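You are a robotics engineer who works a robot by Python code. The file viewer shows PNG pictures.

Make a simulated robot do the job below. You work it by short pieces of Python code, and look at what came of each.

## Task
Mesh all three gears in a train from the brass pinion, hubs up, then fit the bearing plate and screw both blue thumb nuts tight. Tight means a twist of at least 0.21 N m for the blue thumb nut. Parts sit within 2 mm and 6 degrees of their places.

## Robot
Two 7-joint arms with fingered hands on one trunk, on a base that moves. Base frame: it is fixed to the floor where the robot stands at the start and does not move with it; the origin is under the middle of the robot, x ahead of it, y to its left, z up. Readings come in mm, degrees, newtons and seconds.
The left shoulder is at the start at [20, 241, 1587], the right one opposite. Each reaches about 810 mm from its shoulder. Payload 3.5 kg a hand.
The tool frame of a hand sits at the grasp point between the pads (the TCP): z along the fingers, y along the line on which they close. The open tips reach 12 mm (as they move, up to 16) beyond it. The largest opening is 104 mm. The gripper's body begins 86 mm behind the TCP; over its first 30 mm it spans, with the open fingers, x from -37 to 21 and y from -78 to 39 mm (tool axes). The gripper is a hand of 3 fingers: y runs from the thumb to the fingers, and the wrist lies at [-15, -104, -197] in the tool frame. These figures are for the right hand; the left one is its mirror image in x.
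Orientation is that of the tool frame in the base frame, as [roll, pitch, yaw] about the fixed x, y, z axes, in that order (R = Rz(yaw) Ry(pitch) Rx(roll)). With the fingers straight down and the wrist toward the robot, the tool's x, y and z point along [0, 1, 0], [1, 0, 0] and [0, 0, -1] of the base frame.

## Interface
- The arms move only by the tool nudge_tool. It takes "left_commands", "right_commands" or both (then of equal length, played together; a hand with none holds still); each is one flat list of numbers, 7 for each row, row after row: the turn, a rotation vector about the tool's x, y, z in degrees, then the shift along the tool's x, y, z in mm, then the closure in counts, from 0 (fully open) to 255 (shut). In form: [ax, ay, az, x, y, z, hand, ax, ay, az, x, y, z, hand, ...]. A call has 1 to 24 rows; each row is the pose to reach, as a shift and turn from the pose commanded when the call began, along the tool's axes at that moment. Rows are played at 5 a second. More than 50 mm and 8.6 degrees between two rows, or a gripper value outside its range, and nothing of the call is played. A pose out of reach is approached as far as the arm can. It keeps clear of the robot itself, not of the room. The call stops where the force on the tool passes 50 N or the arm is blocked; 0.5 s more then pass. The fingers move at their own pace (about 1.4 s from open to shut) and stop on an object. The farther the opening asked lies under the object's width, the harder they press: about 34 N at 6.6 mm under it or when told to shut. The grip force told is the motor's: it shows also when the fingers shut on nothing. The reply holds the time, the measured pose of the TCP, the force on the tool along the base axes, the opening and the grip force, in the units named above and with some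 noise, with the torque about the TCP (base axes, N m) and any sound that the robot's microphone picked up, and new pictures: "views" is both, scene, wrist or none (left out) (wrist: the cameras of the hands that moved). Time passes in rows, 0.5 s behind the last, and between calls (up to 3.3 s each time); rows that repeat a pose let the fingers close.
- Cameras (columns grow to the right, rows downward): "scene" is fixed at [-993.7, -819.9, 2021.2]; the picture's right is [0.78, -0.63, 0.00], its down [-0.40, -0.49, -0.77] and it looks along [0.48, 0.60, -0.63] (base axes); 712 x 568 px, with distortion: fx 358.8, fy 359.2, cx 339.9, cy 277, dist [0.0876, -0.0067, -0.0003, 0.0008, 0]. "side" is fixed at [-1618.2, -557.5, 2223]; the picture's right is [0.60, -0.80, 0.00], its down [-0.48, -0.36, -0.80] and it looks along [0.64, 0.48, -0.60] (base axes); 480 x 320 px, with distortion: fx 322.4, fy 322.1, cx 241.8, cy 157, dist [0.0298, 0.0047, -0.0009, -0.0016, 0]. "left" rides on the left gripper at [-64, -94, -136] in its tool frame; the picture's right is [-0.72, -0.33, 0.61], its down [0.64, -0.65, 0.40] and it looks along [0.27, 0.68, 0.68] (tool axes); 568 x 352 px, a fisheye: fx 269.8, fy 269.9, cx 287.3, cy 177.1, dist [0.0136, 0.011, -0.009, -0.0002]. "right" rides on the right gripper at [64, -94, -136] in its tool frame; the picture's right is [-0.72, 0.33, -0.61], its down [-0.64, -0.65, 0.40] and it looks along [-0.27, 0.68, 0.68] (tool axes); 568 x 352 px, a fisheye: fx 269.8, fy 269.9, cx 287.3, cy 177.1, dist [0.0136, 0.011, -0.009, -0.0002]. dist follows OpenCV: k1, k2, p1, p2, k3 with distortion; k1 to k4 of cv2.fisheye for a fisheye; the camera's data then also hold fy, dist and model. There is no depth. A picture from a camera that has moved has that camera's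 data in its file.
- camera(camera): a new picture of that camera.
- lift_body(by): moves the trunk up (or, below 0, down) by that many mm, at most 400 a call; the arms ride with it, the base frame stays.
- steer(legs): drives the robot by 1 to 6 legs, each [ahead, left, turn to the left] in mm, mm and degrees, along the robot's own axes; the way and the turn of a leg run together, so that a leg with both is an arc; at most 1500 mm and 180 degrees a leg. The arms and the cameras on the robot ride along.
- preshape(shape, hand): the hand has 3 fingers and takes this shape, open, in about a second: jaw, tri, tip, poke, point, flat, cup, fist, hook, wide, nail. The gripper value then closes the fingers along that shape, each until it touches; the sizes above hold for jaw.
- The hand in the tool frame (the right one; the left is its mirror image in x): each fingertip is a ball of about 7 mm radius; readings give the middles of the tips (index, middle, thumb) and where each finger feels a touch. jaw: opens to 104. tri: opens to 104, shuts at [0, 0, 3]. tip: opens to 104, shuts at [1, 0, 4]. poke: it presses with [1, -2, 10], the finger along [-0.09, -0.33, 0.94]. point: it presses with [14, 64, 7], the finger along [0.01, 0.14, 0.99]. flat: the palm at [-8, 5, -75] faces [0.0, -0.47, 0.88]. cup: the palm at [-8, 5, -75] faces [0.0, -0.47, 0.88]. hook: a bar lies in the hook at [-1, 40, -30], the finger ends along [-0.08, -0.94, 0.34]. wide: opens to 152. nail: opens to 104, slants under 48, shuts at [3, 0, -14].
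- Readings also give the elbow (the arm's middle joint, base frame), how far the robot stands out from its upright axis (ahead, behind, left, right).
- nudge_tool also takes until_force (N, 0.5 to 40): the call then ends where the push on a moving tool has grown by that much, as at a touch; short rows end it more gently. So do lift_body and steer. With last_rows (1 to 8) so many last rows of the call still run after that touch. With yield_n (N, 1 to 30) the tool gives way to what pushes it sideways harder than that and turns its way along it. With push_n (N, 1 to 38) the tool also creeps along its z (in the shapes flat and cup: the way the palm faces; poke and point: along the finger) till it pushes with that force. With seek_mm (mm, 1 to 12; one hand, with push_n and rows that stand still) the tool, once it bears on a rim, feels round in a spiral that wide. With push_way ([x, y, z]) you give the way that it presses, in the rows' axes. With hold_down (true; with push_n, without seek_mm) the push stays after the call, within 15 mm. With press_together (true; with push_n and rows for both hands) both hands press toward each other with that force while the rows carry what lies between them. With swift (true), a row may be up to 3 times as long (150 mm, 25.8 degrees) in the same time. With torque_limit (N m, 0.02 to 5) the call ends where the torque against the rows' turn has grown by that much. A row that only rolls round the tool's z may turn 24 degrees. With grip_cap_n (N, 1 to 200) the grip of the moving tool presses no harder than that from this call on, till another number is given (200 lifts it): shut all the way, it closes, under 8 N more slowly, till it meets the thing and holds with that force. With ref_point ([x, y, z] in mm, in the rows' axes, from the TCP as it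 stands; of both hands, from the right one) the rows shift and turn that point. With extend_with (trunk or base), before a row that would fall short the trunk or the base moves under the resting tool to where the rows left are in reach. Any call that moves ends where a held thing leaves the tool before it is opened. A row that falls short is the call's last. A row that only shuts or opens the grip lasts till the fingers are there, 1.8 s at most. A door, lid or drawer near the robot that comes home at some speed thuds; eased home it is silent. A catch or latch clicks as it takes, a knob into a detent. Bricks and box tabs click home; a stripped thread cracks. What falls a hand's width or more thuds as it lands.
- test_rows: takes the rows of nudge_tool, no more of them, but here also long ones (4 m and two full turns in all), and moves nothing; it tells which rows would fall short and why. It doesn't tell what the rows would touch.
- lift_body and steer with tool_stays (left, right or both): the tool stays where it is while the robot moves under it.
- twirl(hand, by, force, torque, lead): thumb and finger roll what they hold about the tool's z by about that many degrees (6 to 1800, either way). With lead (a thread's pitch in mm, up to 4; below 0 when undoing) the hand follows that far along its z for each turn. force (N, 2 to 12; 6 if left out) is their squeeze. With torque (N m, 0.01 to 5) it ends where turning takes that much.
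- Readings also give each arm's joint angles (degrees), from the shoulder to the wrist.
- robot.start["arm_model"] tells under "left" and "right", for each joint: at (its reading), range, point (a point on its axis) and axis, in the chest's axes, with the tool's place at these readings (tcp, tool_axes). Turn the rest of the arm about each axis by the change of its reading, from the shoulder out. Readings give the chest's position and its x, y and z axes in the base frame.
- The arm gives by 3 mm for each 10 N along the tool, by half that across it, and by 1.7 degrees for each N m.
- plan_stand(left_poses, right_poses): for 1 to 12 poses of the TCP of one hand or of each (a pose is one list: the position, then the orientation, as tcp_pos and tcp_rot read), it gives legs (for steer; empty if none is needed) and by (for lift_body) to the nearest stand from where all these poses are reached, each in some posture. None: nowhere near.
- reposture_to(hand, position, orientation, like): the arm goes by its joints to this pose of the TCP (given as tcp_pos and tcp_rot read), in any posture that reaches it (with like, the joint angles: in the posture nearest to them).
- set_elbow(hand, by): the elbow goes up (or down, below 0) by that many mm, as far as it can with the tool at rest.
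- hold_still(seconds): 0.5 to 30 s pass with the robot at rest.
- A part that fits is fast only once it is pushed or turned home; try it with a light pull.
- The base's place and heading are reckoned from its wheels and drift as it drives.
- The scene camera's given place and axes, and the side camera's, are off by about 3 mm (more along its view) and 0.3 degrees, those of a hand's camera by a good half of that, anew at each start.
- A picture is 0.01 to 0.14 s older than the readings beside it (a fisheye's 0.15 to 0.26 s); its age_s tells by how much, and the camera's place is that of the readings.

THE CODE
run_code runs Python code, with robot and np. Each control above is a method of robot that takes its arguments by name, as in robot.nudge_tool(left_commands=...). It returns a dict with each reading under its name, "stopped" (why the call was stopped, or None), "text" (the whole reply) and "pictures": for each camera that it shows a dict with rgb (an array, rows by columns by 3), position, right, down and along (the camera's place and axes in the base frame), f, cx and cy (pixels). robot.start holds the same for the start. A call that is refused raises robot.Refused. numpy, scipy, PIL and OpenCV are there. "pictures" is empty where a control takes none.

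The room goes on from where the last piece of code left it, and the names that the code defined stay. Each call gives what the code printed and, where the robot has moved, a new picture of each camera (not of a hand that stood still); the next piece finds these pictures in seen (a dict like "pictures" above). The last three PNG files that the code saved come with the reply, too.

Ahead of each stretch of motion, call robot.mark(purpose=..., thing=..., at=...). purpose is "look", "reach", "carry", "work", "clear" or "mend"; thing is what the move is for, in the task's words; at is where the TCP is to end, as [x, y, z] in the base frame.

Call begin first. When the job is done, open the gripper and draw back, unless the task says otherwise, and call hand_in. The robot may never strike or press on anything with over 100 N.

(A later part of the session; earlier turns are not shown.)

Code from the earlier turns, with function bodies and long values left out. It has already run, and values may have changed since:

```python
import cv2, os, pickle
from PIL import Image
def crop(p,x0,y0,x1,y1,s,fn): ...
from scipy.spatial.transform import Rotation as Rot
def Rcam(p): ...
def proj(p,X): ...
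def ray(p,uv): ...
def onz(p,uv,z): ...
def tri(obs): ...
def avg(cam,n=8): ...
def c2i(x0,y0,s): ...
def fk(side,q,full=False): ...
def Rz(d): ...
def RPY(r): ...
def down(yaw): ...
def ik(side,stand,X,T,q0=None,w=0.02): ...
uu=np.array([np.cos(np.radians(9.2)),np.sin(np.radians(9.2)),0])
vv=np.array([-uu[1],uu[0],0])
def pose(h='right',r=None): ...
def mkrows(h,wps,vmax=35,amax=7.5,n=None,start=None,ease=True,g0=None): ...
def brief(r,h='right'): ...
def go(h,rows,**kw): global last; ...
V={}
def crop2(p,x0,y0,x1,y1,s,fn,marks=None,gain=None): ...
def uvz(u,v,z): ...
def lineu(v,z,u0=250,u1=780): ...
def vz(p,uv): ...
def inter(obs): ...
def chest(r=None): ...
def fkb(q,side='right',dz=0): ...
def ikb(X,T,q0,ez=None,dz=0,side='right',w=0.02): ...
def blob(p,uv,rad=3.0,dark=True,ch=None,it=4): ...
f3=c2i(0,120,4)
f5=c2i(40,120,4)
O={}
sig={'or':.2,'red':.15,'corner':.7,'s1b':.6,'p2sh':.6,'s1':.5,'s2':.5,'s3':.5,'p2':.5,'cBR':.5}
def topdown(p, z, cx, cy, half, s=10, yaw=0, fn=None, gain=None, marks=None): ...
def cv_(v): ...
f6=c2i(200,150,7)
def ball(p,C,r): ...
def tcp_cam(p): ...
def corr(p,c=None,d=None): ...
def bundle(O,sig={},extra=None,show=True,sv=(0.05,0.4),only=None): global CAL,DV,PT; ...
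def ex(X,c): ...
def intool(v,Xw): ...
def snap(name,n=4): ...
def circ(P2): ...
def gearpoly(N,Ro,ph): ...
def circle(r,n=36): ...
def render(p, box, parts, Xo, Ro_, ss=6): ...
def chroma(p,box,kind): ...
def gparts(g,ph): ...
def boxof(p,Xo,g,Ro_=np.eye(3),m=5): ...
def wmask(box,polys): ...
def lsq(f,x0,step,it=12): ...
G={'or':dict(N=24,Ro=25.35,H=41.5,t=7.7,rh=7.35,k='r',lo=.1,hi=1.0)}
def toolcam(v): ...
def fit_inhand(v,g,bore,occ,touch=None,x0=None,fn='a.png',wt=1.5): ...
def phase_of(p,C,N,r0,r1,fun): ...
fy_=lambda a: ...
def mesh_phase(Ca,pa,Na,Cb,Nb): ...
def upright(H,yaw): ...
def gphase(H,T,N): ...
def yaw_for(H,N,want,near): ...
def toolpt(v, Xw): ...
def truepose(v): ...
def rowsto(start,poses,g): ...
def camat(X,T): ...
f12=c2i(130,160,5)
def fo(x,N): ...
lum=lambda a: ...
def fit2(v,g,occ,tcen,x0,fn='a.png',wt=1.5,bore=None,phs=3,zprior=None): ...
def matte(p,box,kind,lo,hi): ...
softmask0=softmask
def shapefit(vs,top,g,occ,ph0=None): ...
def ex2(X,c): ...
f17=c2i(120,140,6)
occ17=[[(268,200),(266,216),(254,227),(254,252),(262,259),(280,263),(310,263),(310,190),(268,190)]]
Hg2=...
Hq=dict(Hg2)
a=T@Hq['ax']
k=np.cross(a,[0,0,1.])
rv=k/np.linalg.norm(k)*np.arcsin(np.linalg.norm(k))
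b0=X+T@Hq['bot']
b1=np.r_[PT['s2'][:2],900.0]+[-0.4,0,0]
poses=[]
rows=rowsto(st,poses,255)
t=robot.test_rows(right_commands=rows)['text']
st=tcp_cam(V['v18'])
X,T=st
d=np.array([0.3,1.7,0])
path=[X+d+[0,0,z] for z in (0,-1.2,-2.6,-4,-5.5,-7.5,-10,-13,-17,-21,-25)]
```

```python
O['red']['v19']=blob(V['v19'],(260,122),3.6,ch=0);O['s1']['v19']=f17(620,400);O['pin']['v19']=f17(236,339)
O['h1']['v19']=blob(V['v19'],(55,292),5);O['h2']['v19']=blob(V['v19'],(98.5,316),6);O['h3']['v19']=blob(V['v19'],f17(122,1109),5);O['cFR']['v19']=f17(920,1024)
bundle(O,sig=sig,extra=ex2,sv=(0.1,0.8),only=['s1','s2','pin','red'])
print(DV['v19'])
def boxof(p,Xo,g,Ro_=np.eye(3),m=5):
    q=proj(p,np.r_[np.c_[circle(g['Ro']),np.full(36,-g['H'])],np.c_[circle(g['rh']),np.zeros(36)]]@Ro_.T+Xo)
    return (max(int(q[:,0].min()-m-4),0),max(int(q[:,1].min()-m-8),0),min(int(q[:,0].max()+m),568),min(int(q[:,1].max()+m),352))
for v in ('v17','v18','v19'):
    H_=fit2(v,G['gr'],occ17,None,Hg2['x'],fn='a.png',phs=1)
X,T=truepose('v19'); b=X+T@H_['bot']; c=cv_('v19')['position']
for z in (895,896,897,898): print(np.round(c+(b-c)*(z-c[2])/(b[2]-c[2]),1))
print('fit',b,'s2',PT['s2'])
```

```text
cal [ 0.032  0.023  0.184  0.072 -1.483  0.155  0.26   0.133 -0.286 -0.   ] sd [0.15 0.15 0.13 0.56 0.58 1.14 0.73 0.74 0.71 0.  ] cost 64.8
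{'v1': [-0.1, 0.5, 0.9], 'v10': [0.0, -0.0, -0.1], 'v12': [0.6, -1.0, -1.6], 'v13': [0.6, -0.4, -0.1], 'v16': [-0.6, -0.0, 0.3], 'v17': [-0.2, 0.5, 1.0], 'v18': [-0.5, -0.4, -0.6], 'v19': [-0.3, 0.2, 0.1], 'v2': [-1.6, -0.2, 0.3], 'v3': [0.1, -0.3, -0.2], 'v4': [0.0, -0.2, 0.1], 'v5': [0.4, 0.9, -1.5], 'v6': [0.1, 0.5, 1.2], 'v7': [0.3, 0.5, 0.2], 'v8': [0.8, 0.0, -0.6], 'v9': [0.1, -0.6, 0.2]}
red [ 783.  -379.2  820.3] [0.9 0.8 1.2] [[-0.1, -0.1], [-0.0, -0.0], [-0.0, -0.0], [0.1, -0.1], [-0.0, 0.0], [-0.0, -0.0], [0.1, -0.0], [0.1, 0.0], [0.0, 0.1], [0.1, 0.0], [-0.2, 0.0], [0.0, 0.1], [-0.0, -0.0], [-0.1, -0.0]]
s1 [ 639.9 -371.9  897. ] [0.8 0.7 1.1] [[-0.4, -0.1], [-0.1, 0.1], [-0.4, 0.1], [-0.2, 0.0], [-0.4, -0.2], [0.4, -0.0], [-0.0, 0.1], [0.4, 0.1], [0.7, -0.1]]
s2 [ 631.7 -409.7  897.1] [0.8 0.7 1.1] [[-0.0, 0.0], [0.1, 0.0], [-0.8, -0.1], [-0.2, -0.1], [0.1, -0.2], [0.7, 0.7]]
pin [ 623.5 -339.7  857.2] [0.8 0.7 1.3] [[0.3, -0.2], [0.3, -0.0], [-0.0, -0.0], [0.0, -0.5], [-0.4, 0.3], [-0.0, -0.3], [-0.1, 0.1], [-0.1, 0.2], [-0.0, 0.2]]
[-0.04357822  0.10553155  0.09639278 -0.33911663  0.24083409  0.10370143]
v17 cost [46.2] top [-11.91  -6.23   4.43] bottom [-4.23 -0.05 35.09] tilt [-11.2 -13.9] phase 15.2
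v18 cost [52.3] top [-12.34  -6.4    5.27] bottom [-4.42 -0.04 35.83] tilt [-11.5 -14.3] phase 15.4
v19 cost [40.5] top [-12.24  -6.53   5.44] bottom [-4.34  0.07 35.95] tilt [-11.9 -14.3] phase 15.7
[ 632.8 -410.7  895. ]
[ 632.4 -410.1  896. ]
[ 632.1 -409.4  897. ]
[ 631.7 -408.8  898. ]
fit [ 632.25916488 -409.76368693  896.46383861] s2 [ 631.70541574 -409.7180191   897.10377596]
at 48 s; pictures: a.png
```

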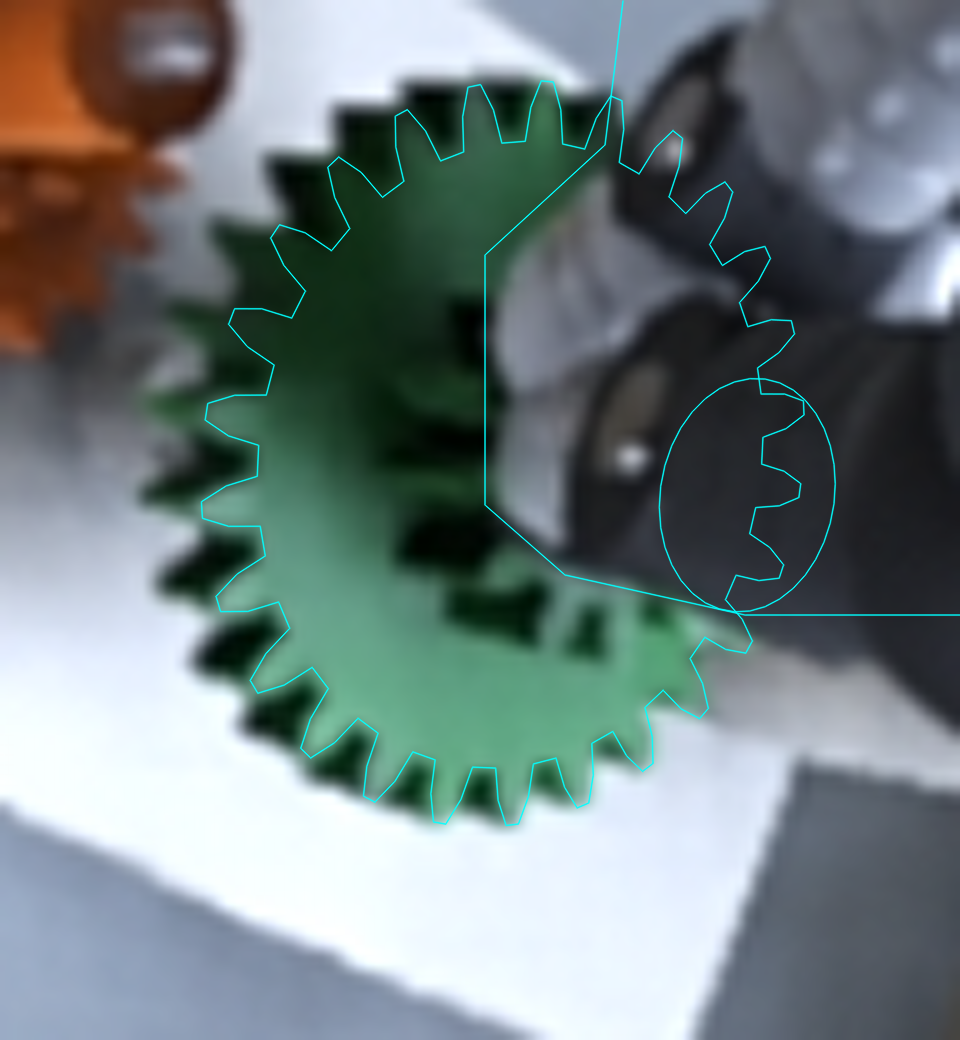

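```python
st=tcp_cam(V['v19']); X,T=st; d=np.array([-0.4,0,0])
path=[X+d+[0,0,z] for z in (-1.2,-2.6,-4,-6,-8.5,-11.5,-15,-19,-23)]
robot.mark(purpose='carry',thing='green gear',at=path[-1].tolist())
r=go('right',rowsto(st,[(p_,T) for p_ in path],255),until_force=4); snap('v20')
crop2(V['v20'],120,140,340,330,6,'b.png',marks=[proj(cv_('v20'),PT[k]) for k in ['s1','s2','s3','p1','p2','pin','red']])
```

```text
stopped: None | t 49.9
  tcp_pos [639.5, -396.5, 909.3];  tcp_rot [-169.6, 13.6, 90.1];  contact_force [3.4, -0.3, 0.8];  moment [0.0, -0.02, 0.03];  opening 0.2;  finger_force 13.9;  fingertips [[5.2, -7.2, 0.0], [-12.1, 5.2, 5.2], [-1.4, -10.3, 2.8]];  joint angles [-22.9, 50.4, 20.6, 109.6, 29.1, -74.1, 27.9];  elbow [315.5, -475.2, 1127.8];
  > right_touch: [-, [-10.3, 0.9, 5.8], -]
  > right joints allow a turn about the tool's z of: [190.0, -190.0]
v20 tcp by camera [ 638.8 -397.   909.7] [-169.59   13.65   90.21]
at 50 s; pictures: scene, right, side, b.png
```

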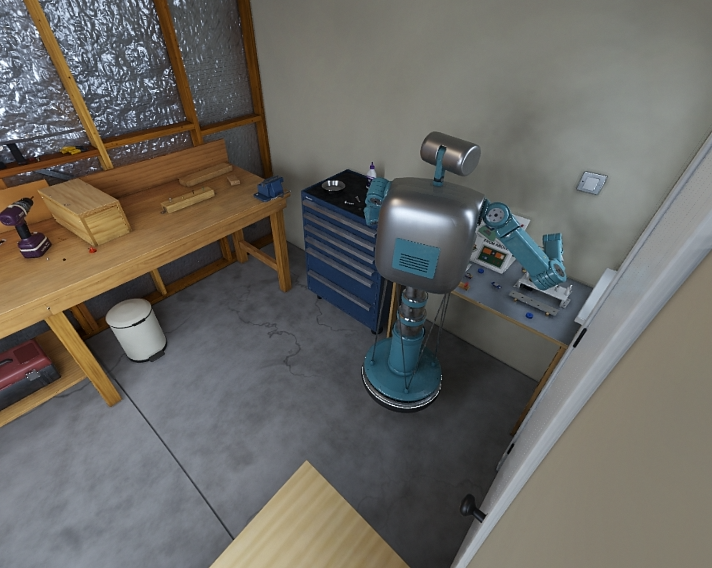

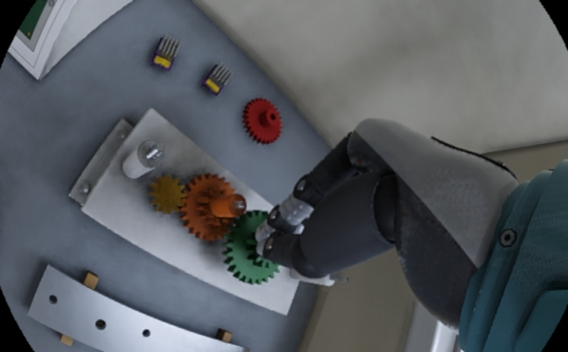

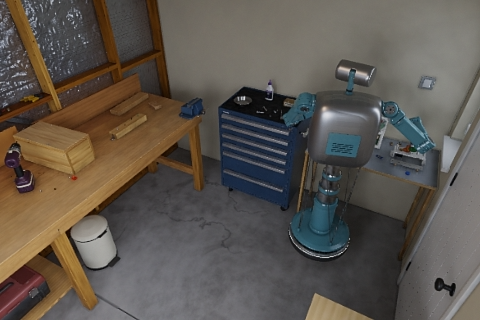

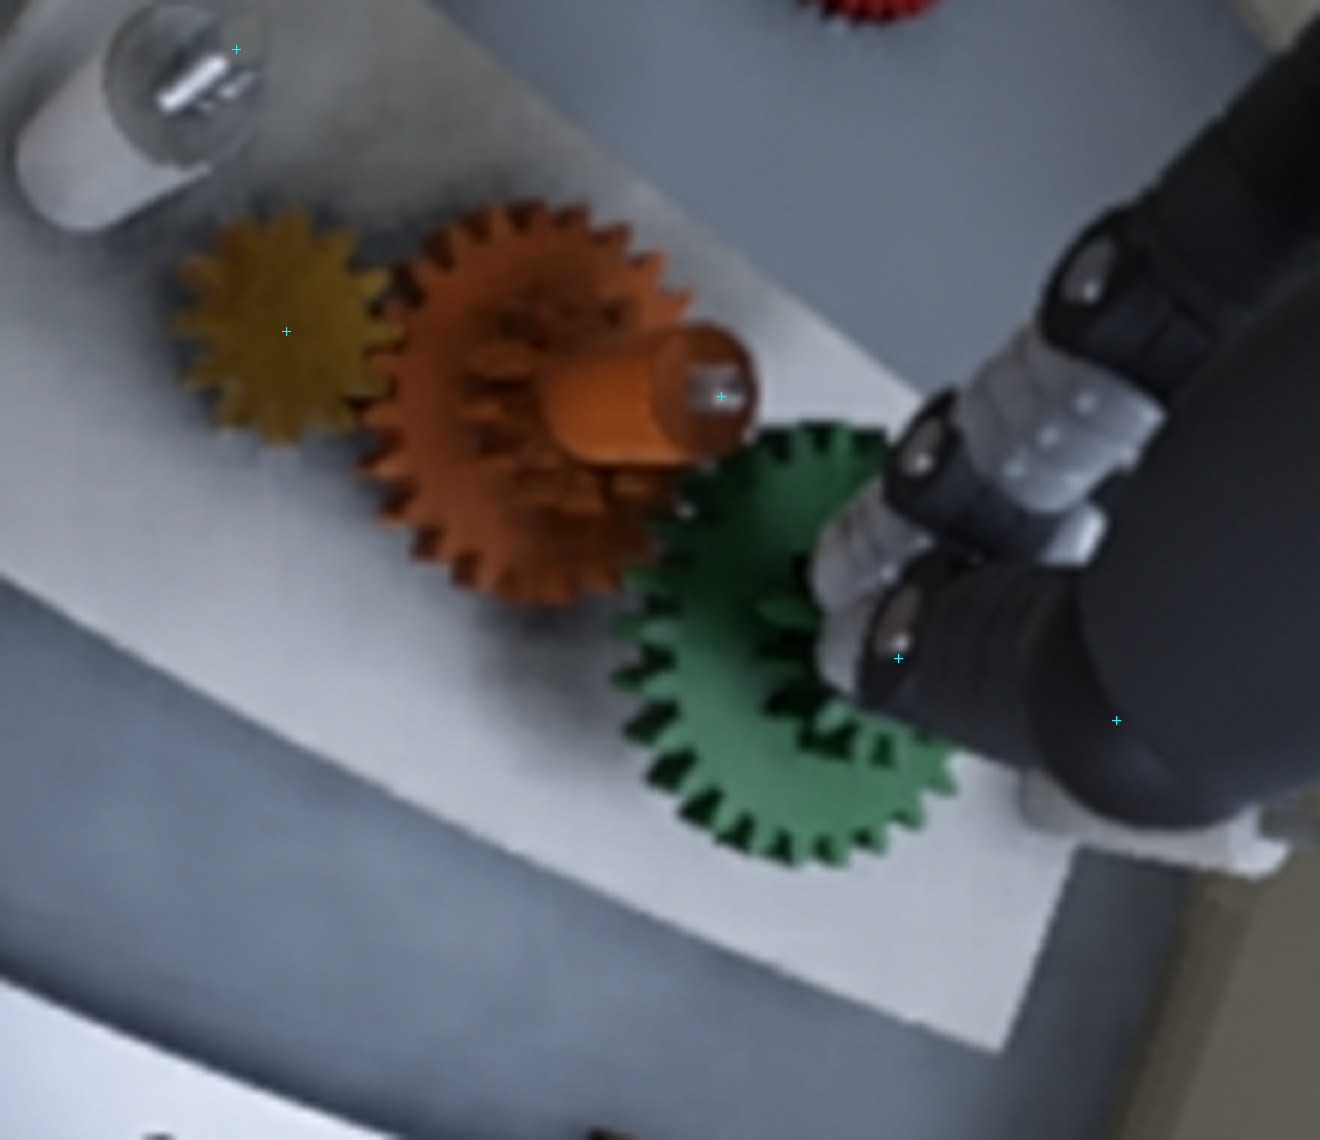

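```python
O['red']['v20']=blob(V['v20'],(271.5,117),3.6,ch=0);O['s1']['v20']=f17(720,388);O['pin']['v20']=f17(290,325)
O['h1']['v20']=blob(V['v20'],(53.5,299),5);O['h2']['v20']=blob(V['v20'],(101,325),6);O['h3']['v20']=blob(V['v20'],(146,333),5);O['cFR']['v20']=f17(1001,1052)
bundle(O,sig=sig,extra=ex2,sv=(0.1,0.8),show=False)
H20=fit2('v20',G['gr'],occ17+[[(215,190),(247,190),(246,214),(232,222),(222,236),(215,236)]],None,H_['x'],fn='a.png',phs=2)
X,T=truepose('v20'); print('bottom',X+T@H20['bot'],'axis',T@H20['ax'],'phase',gphase(H20,T,26),'want',mesh_phase(PT['s1'],2.5,11,PT['s2'],26))
s1=PT['s1']; ims=[]
for v in ('v12','v18','v19','v20'):
    im=topdown(cv_(v),868.5,s1[0],s1[1],20,9,gain=(0,170)); q=gearpoly(11,13,np.radians(2.5)); q=np.c_[(20-q[:,1])*9,(20-q[:,0])*9]
    im2=im.copy(); cv2.polylines(im2,[np.round(q).astype(np.int32)],True,(0,255,255),1,cv2.LINE_AA); ims.append(np.vstack([im,im2]))
Image.fromarray(np.hstack(ims)).save('b.png')
```

```text
v20 cost [35.8, 35.9] top [-13.2   -6.     5.01] bottom [-5.05  0.38 35.5 ] tilt [-11.6 -14.8] phase 18.6
bottom [ 632.45176087 -410.28428616  876.49710588] axis [-0.02447962 -0.01881538  0.99952325] phase 10.65859361649185 want 12.803390513528662
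at 50 s; pictures: a.png, b.png
```

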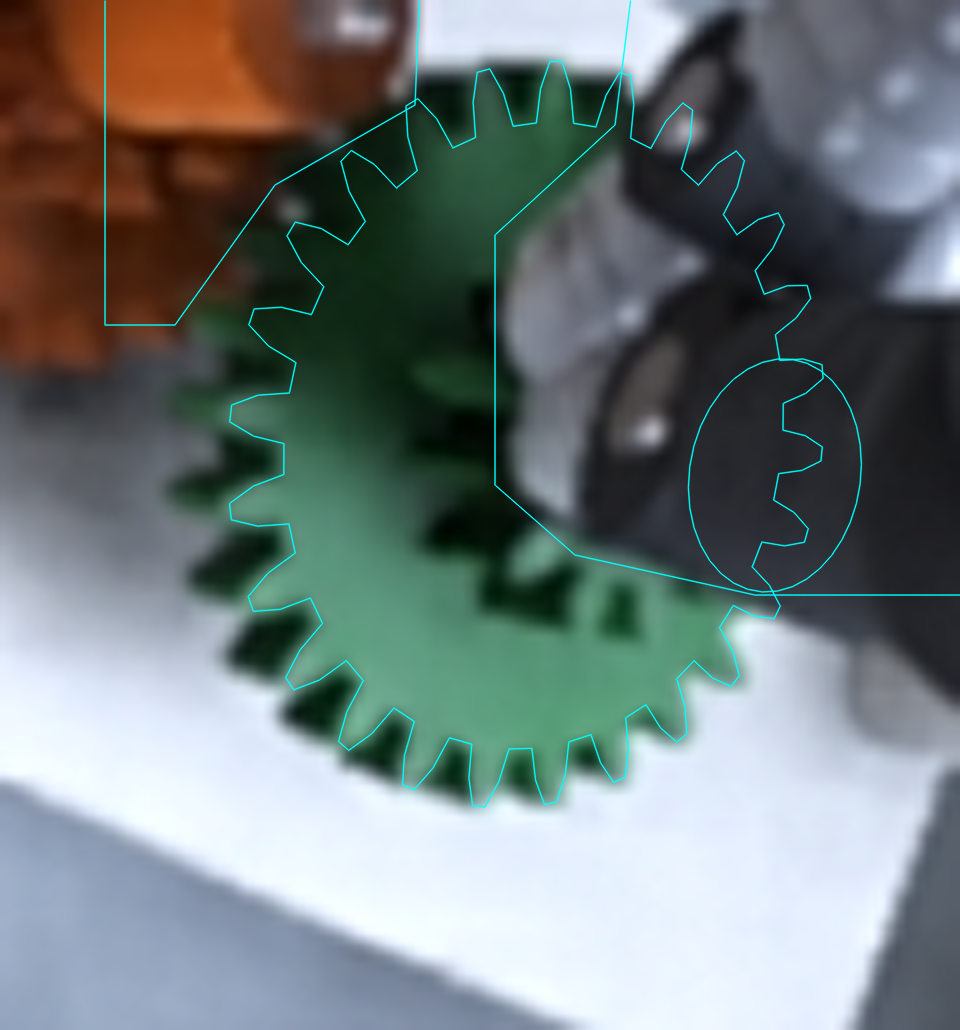

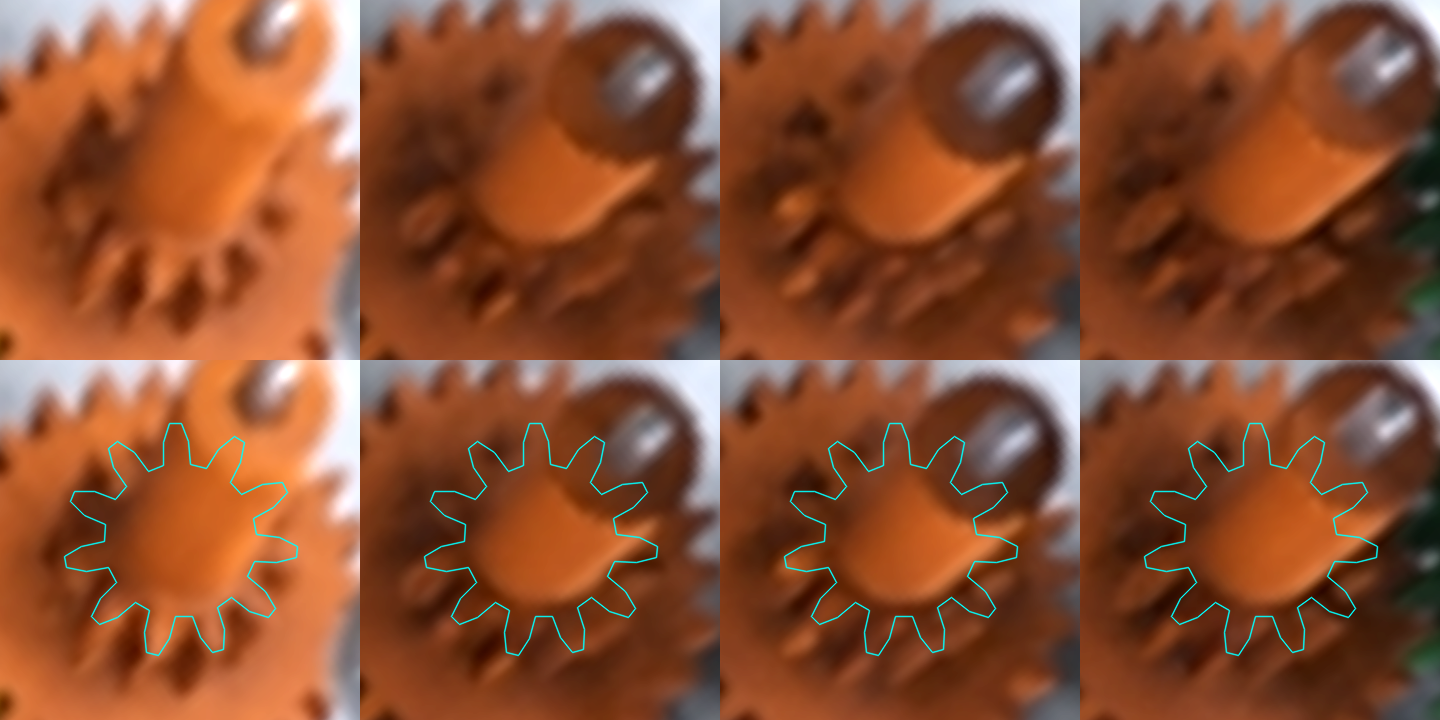

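```python
st=tcp_cam(V['v20']); X,T=st; c=np.r_[PT['s2'][:2],0]
def about(X,T,c,deg,d): return c+Rz(deg)@(X-c)+d,Rz(deg)@T
poses=[about(X,T,c,a,np.array([0.5,0,z])) for a,z in ((.7,-2.5),(1.3,-5),(1.3,-7),(1.3,-9),(1.3,-11),(1.3,-13),(1.3,-15),(1.3,-16.5),(1.3,-18))]
robot.mark(purpose='work',thing='green gear',at=poses[-1][0].tolist())
r=go('right',rowsto(st,poses,255),until_force=5); snap('v21')
crop2(V['v21'],150,140,350,330,6,'b.png',gain=(0,200))
```

```text
stopped: stopped in row 9 (right hand): the force on the tool changed by as much as was asked; the commanded pose now lies on the row's line, as far along as the tool got | t 52.6
  tcp_pos [638.6, -397.1, 892.0];  tcp_rot [-169.3, 13.3, 91.6];  contact_force [1.3, 0.5, 1.9];  moment [-0.04, 0.0, 0.03];  opening 0.2;  finger_force 15.4;  fingertips [[7.9, -8.5, -0.5], [-10.5, 5.5, 4.6], [-1.4, -10.3, 2.8]];  joint angles [-22.3, 49.6, 18.6, 107.1, 28.6, -71.1, 26.4];  elbow [312.0, -467.4, 1126.1];
  > right_touch: [-, [-9.7, 1.3, 5.8], [-2.6, -10.9, 7.3]]
  > right joints allow a turn about the tool's z of: [190.0, -180.0]
  > stopped in row 9 (right hand): the force on the tool changed by as much as was asked; the commanded pose now lies on the row's line, as far along as the tool got
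v21 tcp by camera [ 638.5 -396.5  892.6] [-169.34   13.4    91.66]
at 53 s; pictures: scene, right, side, b.png
```

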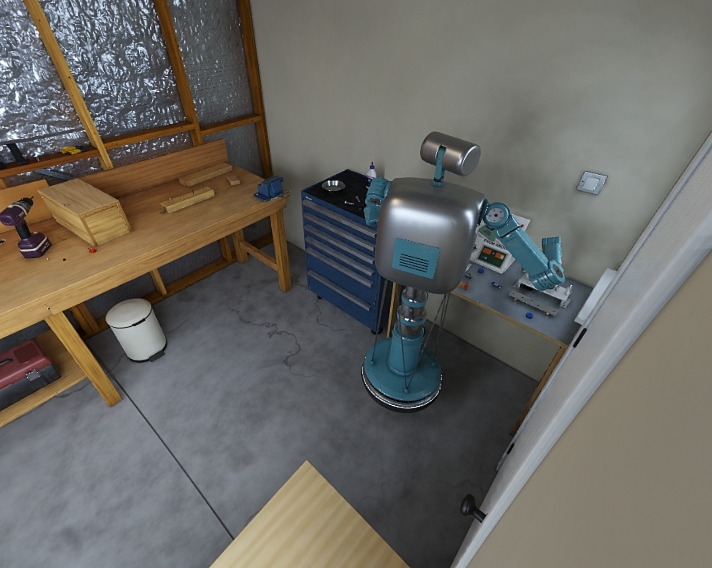

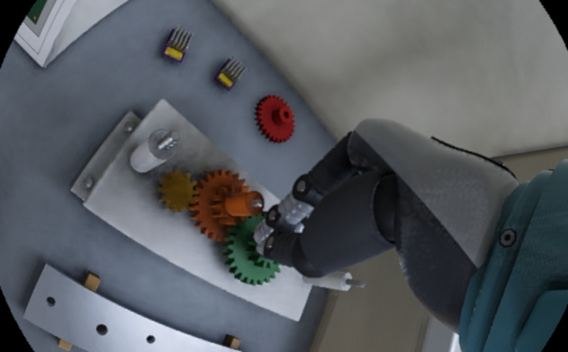

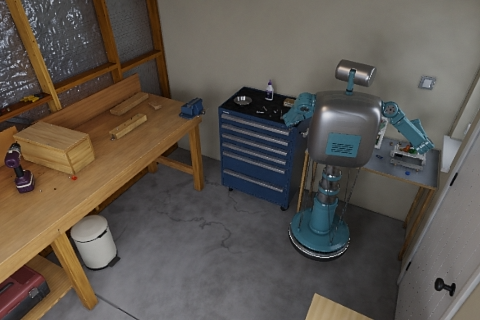

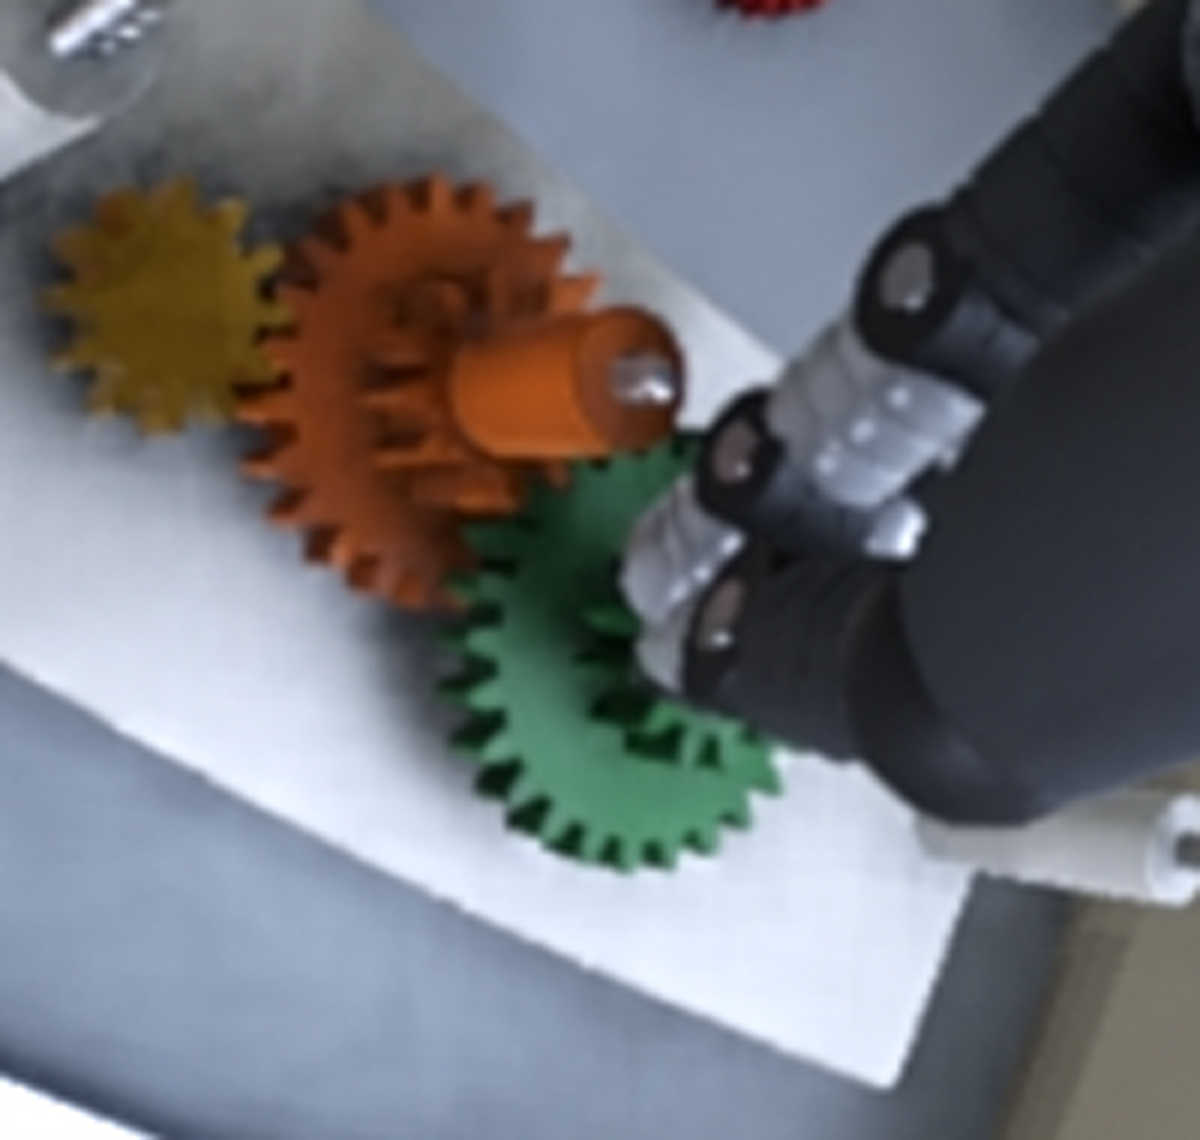

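```python
for v,uvs in (('v5',[f5(180,2),f5(600,130),f5(1000,245)]),('v3',[f3(0,112),f3(600,290),f3(1029,380)]),('v6',[(2,72),(150,117),(280,162)])):
    a=onz(cv_(v),uvs,798); print(v,np.round(a@uu),np.round(a@vv))
print('red u,v',PT['red']@uu,PT['red']@vv)
def toolray_x(v,uv,x):
    p=toolcam(v); d=ray(p,uv); o=p['position']; q=o+d*(x-o[0])/d[0]; return np.round(q*[1,-1,-1])
for uv in [f6(505,310),f6(590,190),f6(650,130),f6(740,60),(325,142),(352,128),(362,119),(385,118)]: print(np.round(uv),toolray_x('v6',uv,8))
for uv in [(287,170),(302,153),(320,141),(352,127)]: print('open',uv,toolray_x('v5',uv,8))
```

```text
v5 [775. 775. 777.] [-427. -537. -667.]
v3 [775. 773. 775.] [-298. -522. -694.]
v6 [776. 777. 774.] [-383. -516. -641.]
red u,v 712.4176106587709 -499.4841826515132
[272. 194.] [ 8. 36. 17.]
[284. 177.] [ 8. 52. 10.]
[292. 168.] [ 8. 58.  2.]
[305. 158.] [  8.  60. -12.]
[325 142] [  8.  65. -32.]
[352 128] [  8.  58. -59.]
[362 119] [  8.  61. -67.]
[385 118] [  8.  42. -87.]
open (287, 170) [ 8. 61. 11.]
open (302, 153) [ 8. 75. -2.]
open (320, 141) [  8.  73. -24.]
open (352, 127) [  8.  59. -59.]
at 53 s; pictures: none, as the robot has not moved
```

```python
st=tcp_cam(V['v21']); X,T=st
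robot.mark(purpose='clear',thing='green gear',at=[655,-412,938])
rows=[0,0,0,0,0,0,170.]+mkrows('right',[(X+[0,0,26],T,160),([655,-412,938],down(84),150)],vmax=22,amax=6,start=st,g0=170)
rows+=rows[-7:]
t=robot.test_rows(right_commands=rows)['text']; print(t)
if 'every row' in t:
    r=go('right',rows); snap('v22')
    crop2(V['v22'],100,160,340,352,6,'a.png',gain=(0,220))
    rows=mkrows('right',[([725,-385,925],down(68),150),([772,-374,862],down(57),150)],vmax=28,start=tcp_cam(V['v22'])); rows+=rows[-7:]
    t=robot.test_rows(right_commands=rows)['text']; print(t)
    if not r['stopped'] and 'every row' in t:
        robot.mark(purpose='reach',thing='red gear',at=[772,-374,862])
        r=go('right',rows); snap('v23')
        crop2(V['v23'],180,160,340,300,8,'b.png',marks=[proj(cv_('v23'),PT['red'])])
```

```text
every row is in reach
right fingertips at the last pose, as now bent (base frame): [[647.0, -405.0, 937.0], [658.0, -424.0, 932.0], [645.0, -413.0, 934.0]]
stopped: None | t 55.9
  tcp_pos [653.5, -412.3, 936.7];  tcp_rot [-179.9, 0.0, 83.7];  contact_force [0.2, -0.4, -0.5];  moment [0.0, 0.0, -0.04];  opening 40.6;  finger_force 0.1;  fingertips [[5.9, 27.9, 4.0], [-11.1, 27.9, 4.0], [-0.8, -29.3, 3.5]];  joint angles [-28.7, 42.8, 36.1, 110.2, 37.2, -63.1, 24.2];  elbow [273.5, -468.0, 1114.1];
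  > right joints allow a turn about the tool's z of: [210.0, -190.0]
v22 tcp by camera [ 653.7 -411.7  936.2] [1.7987e+02 7.0000e-02 8.3830e+01]
every row is in reach
right fingertips at the last pose, as now bent (base frame): [[799.0, -385.0, 859.0], [790.0, -399.0, 859.0], [748.0, -359.0, 860.0]]
stopped: None | t 58.2
  tcp_pos [772.6, -375.0, 861.5];  tcp_rot [-179.5, 0.3, 56.9];  contact_force [1.5, 0.5, -0.6];  moment [-0.01, 0.03, 0.0];  opening 40.7;  finger_force 0.0;  fingertips [[5.9, 27.9, 4.0], [-11.1, 27.9, 4.0], [-0.8, -29.3, 3.5]];  joint angles [12.4, 37.0, 6.9, 76.3, 7.4, -66.8, 50.1];  elbow [404.7, -372.1, 1076.6];
  > right joints allow a turn about the tool's z of: [70.0, -90.0]
v23 tcp by camera [ 774.3 -373.4  861.5] [-179.65    0.2    57.05]
at 58 s; pictures: scene, right, side, a.png, b.png
```

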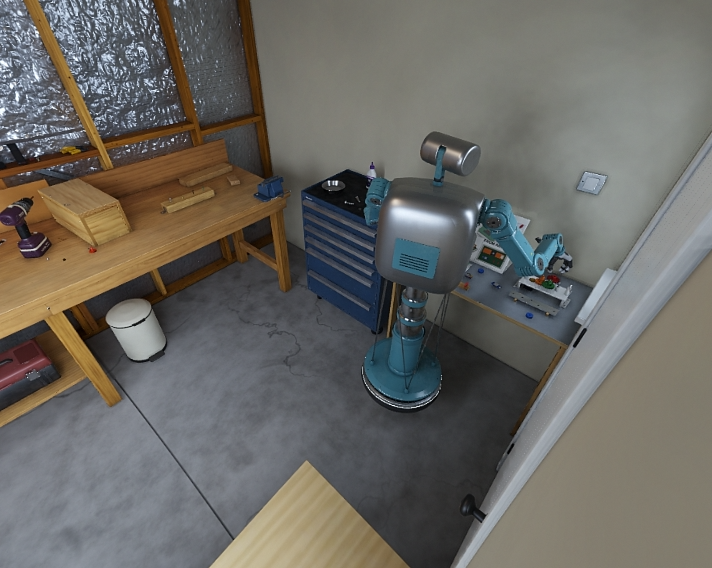

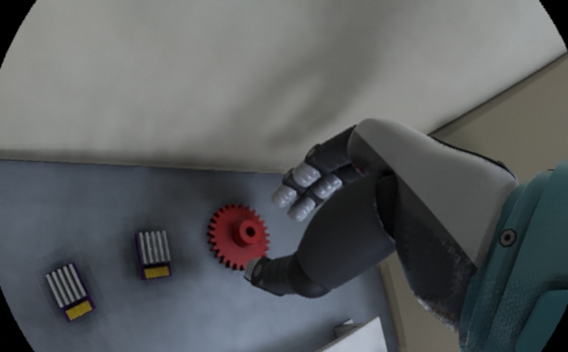

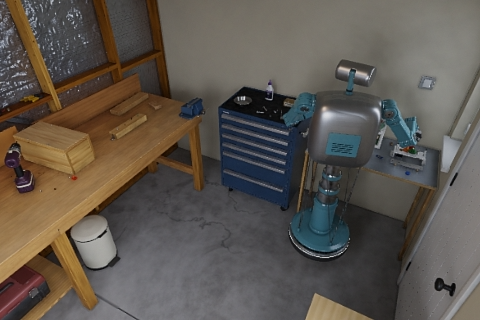

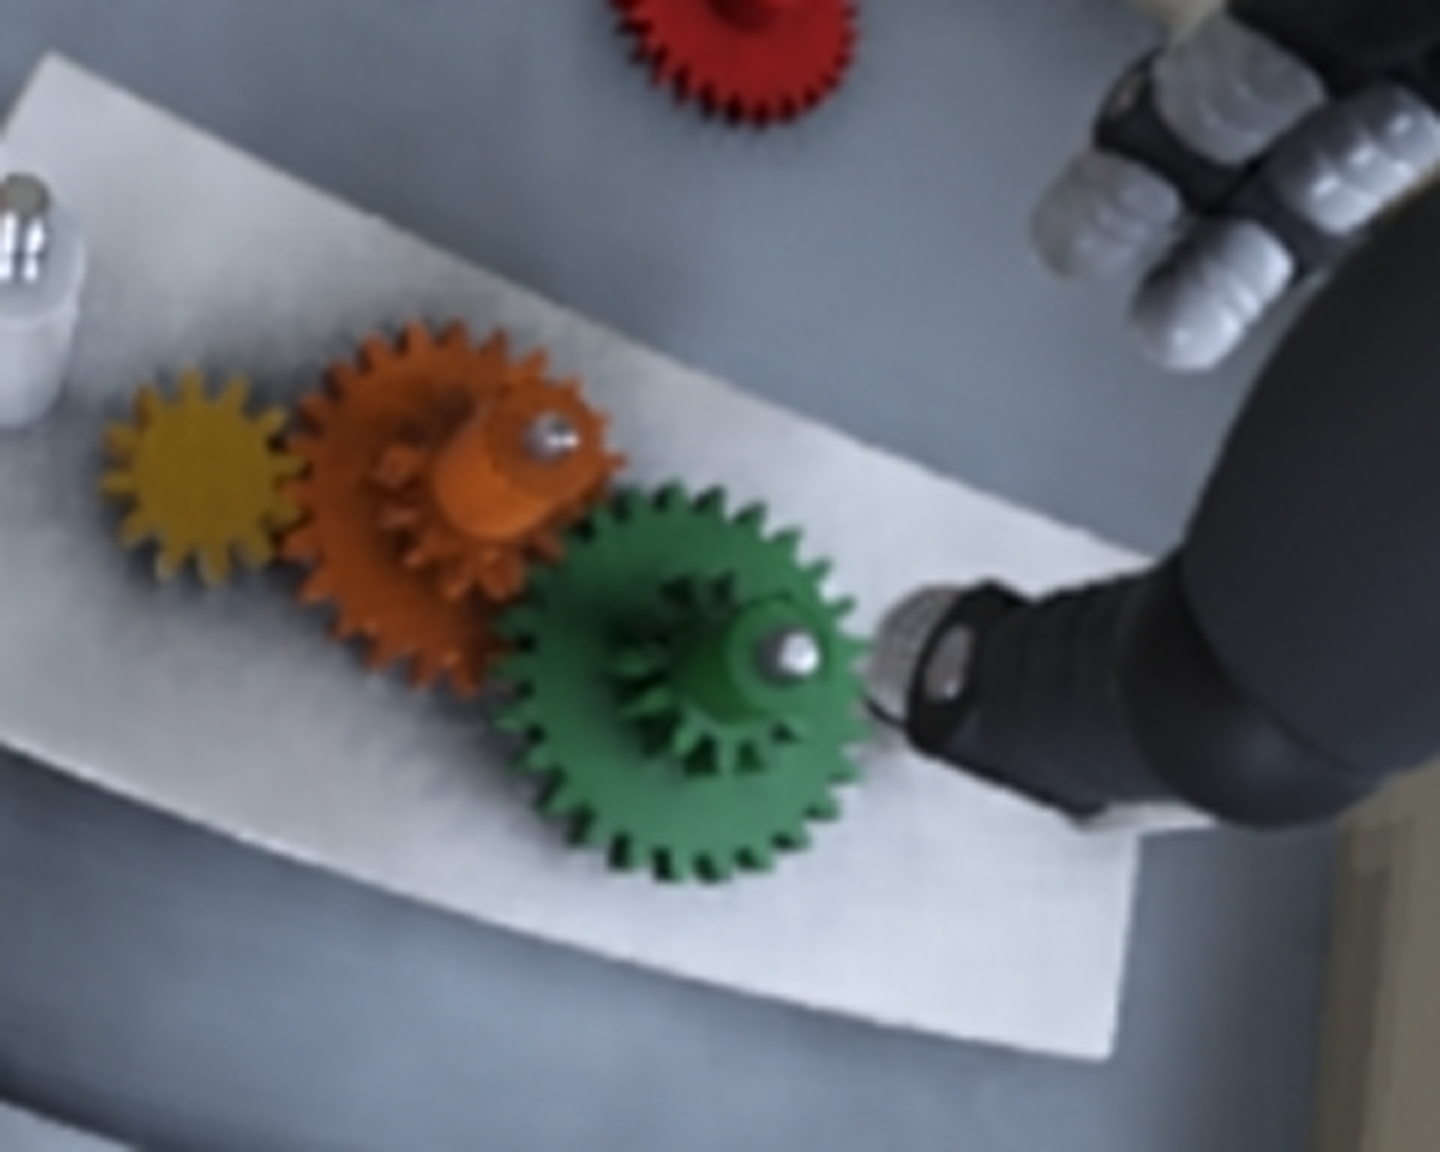

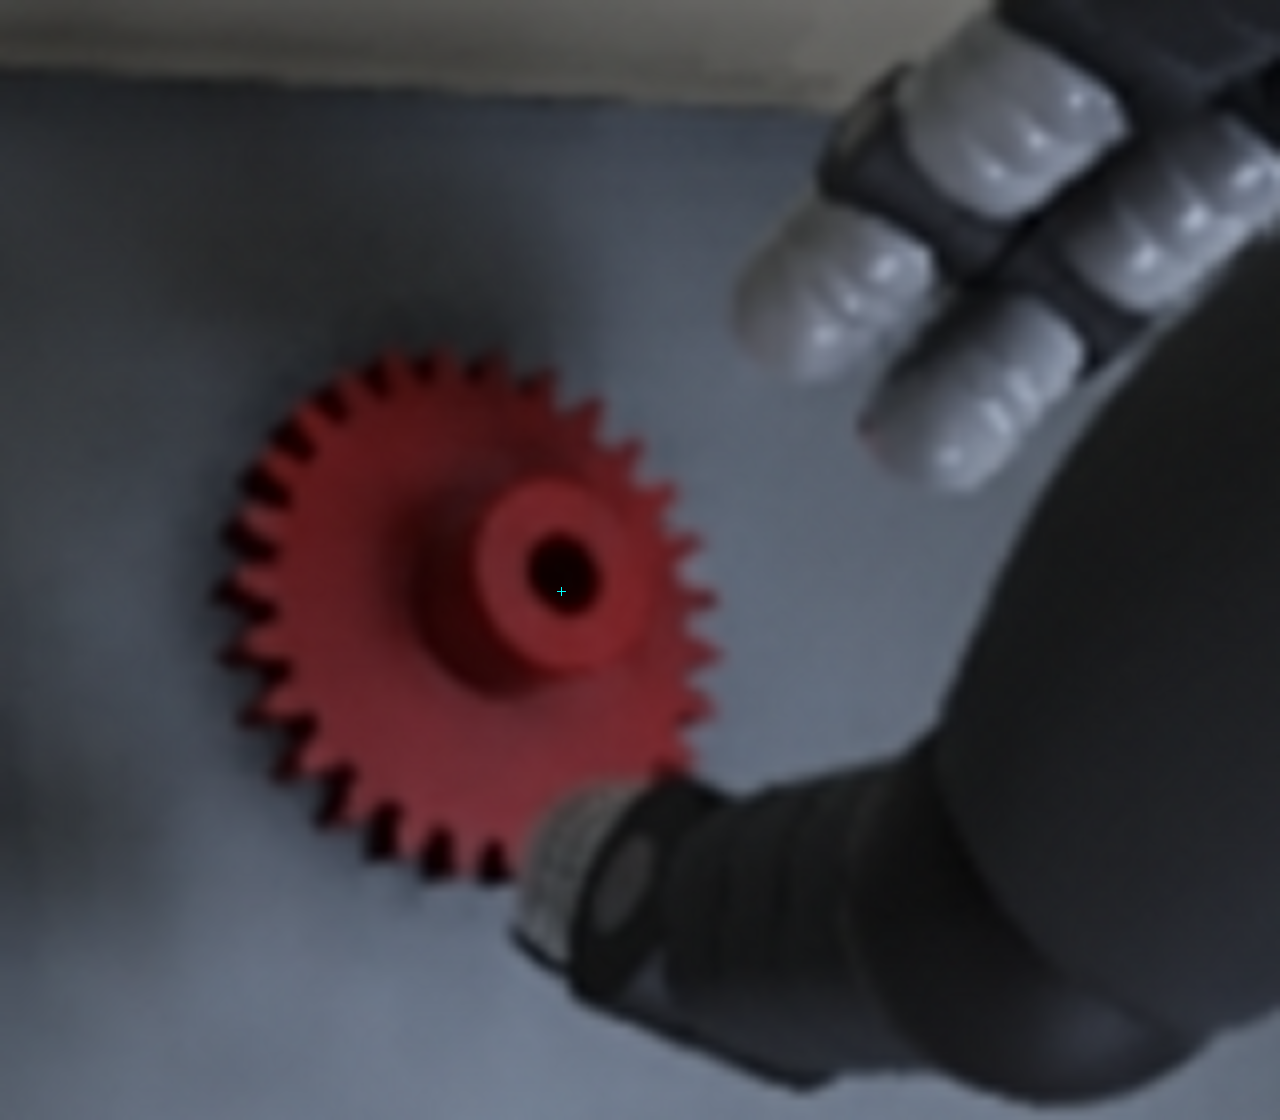

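```python
f22=c2i(100,160,6); f23=c2i(180,160,8)
O['s1']['v22']=f22(553,437);O['s2']['v22']=f22(796,651);O['pin']['v22']=f22(203,478);O['p1']['v22']=f22(24,195);O['cBL']['v22']=f22(52,50);O['cFR']['v22']=f22(1109,1058)
O['red']['v22']=blob(V['v22'],proj(cv_('v22'),PT['red'])[0],4,ch=0)
O['red']['v23']=blob(V['v23'],f23(563,573),7,ch=0);O['drv2']['v23']=(157,272.5);O['drv']['v23']=(80,309.5);O['cBR']['v23']=(379,317)
bundle(O,sig=sig,extra=ex2,sv=(0.1,0.8),only=['s1','s2','s3','p1','p2','red','drv','drv2','cBR'])
G['red']=dict(N=27,Ro=28.7,H=22.5,t=8,rh=9.8,k='r',lo=.1,hi=.9)
occ23=[[(241,275),(243,262),(252,254),(272,255),(290,253),(310,250),(310,300),(241,300)]]
vs=['v5','v6','v7','v23']
for f_ in (matte,softmask0):
    softmask=f_; print(shapefit(vs,{v:onz(cv_(v),O['red'][v],PT['red'][2]) for v in vs},G['red'],{'v23':occ23}))
softmask=matte
```

```text
cal [ 5.600e-02 -4.000e-03  1.360e-01 -3.700e-02 -1.402e+00  4.410e-01
  4.800e-01  9.000e-03 -2.270e-01 -1.000e-03] sd [0.14 0.15 0.12 0.55 0.56 1.11 0.71 0.72 0.7  0.  ] cost 74.6
{'v1': [-0.0, 0.4, 0.7], 'v10': [0.1, -0.0, -0.2], 'v12': [0.6, -0.9, -1.7], 'v13': [0.7, -0.4, -0.1], 'v16': [-0.7, 0.0, 0.2], 'v17': [-0.2, 0.6, 1.0], 'v18': [-0.5, -0.3, -0.5], 'v19': [-0.3, 0.4, 0.2], 'v2': [-1.6, -0.1, 0.4], 'v20': [-0.5, -0.2, -0.4], 'v22': [0.2, -0.3, 0.5], 'v23': [-1.1, 0.5, 0.1], 'v3': [0.2, -0.3, -0.1], 'v4': [0.2, -0.3, 0.1], 'v5': [0.6, 0.8, -1.5], 'v6': [0.4, 0.3, 1.1], 'v7': [0.5, 0.3, 0.2], 'v8': [0.8, 0.1, -0.7], 'v9': [0.2, -0.6, 0.1]}
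red [ 783.7 -379.6  819.5] [0.8 0.8 1.1] [[-0.1, -0.1], [-0.0, -0.0], [0.0, -0.0], [0.1, -0.1], [-0.0, 0.0], [-0.0, -0.0], [0.0, -0.0], [0.1, 0.0], [0.0, 0.1], [0.1, 0.0], [-0.1, 0.0], [0.0, 0.1], [-0.0, -0.0], [-0.1, -0.1], [0.0, -0.0], [-0.0, 0.0], [0.0, 0.1]]
cBR [ 697.4 -491.8  848.9] [0.7 0.9 1.3] [[-0.0, 0.0], [-0.3, -0.2], [-0.0, -0.1], [-0.3, 0.2], [0.4, 0.6], [-0.1, 0.0], [0.3, -0.6]]
s1 [ 640.2 -372.   896.3] [0.7 0.7 1.1] [[-0.6, -0.2], [-0.2, 0.2], [-0.5, 0.1], [-0.3, 0.0], [-0.5, -0.3], [0.3, -0.0], [-0.2, 0.0], [0.2, -0.1], [0.5, -0.2], [0.6, 0.5], [0.4, -0.2]]
s2 [ 632.1 -410.   896.5] [0.7 0.7 1.1] [[-0.1, -0.0], [0.1, -0.0], [-0.8, -0.1], [-0.2, -0.2], [0.1, -0.2], [0.6, 0.7], [0.2, 0.1]]
s3 [ 646.3 -446.8  896.5] [0.7 0.8 1.1] [[-0.0, -0.0], [0.5, 0.4], [-0.3, 0.1], [-0.2, -0.2], [0.1, -0.2]]
p2 [ 652.  -488.7  910.4] [0.8 1.  1.2] [[0.2, 0.2], [0.3, 0.6], [-0.4, -0.0], [0.1, -0.7]]
drv [ 722.6 -257.1  811.1] [0.9 0.9 1.4] [[0.2, -0.0], [-0.3, 0.1], [-0.1, 0.4], [0.8, 0.1], [-0.3, -0.1]]
p1 [ 623.2 -309.3  910.4] [0.8 0.7 1.2] [[0.1, -0.2], [0.1, 0.0], [0.1, -0.1], [0.3, 0.6], [-0.4, -0.8], [-0.0, 0.3]]
drv2 [ 750.3 -308.3  812. ] [0.9 0.9 1.4] [[0.1, -0.1], [0.1, 0.3], [-0.1, 0.3], [0.1, -0.4], [-0.1, -0.2]]
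(array([28.8086039 , 22.10783906,  8.69378571,  0.15362392]), 89.32324981689453)
(array([28.34229214, 21.15463363,  7.93043221,  0.15383456]), 208.02523803710938)
at 58 s; pictures: none, as the robot has not moved
```

```python
G['red'].update(Ro=28.7,H=22,t=8.2)
st=truepose('v23'); T=down(57); Xg=np.r_[PT['red'][:2],0]-T@np.array([-1.5,0,0])
path=[st[0]+(Xg+[0,0,836]-st[0])*np.array([a,a,c]) for a,c in ((.25,.15),(.5,.33),(.72,.52),(.9,.74),(1,1))]+[Xg+[0,0,z] for z in (831,826.5,823,820.5,819,817.7,816.4,815.2,814)]
gs=[155,160,165,168,170]+[170]*9
robot.mark(purpose='reach',thing='red gear',at=(Xg+[0,0,818]).tolist())
r=go('right',rowsto(st,[(p_,T) for p_ in path],gs),until_force=3.5); snap('v24')
crop2(V['v24'],210,170,340,290,9,'a.png',marks=[proj(cv_('v24'),PT['red'])],gain=(0,180))
```

```text
stopped: stopped in row 13 (right hand): the force on the tool changed by as much as was asked; the commanded pose now lies on the row's line, as far along as the tool got | t 61.5
  tcp_pos [784.1, -380.3, 819.5];  tcp_rot [179.9, -0.2, 57.0];  contact_force [0.2, -0.1, 0.9];  moment [0.01, 0.05, 0.02];  opening 33.3;  finger_force 0.1;  fingertips [[5.5, 24.5, 4.1], [-10.3, 24.3, 4.2], [-0.3, -24.5, 3.4]];  joint angles [16.4, 34.8, 4.9, 63.8, 5.0, -56.6, 49.9];  elbow [415.5, -353.1, 1072.9];
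  > right_touch: [-, -, [4.2, -29.1, 12.1]]
  > right joints allow a turn about the tool's z of: [50.0, -70.0]
  > stopped in row 13 (right hand): the force on the tool changed by as much as was asked; the commanded pose now lies on the row's line, as far along as the tool got
v24 tcp by camera [ 784.7 -380.4  820.5] [ 1.7975e+02 -9.0000e-02  5.6980e+01]
at 61 s; pictures: scene, right, side, a.png
```

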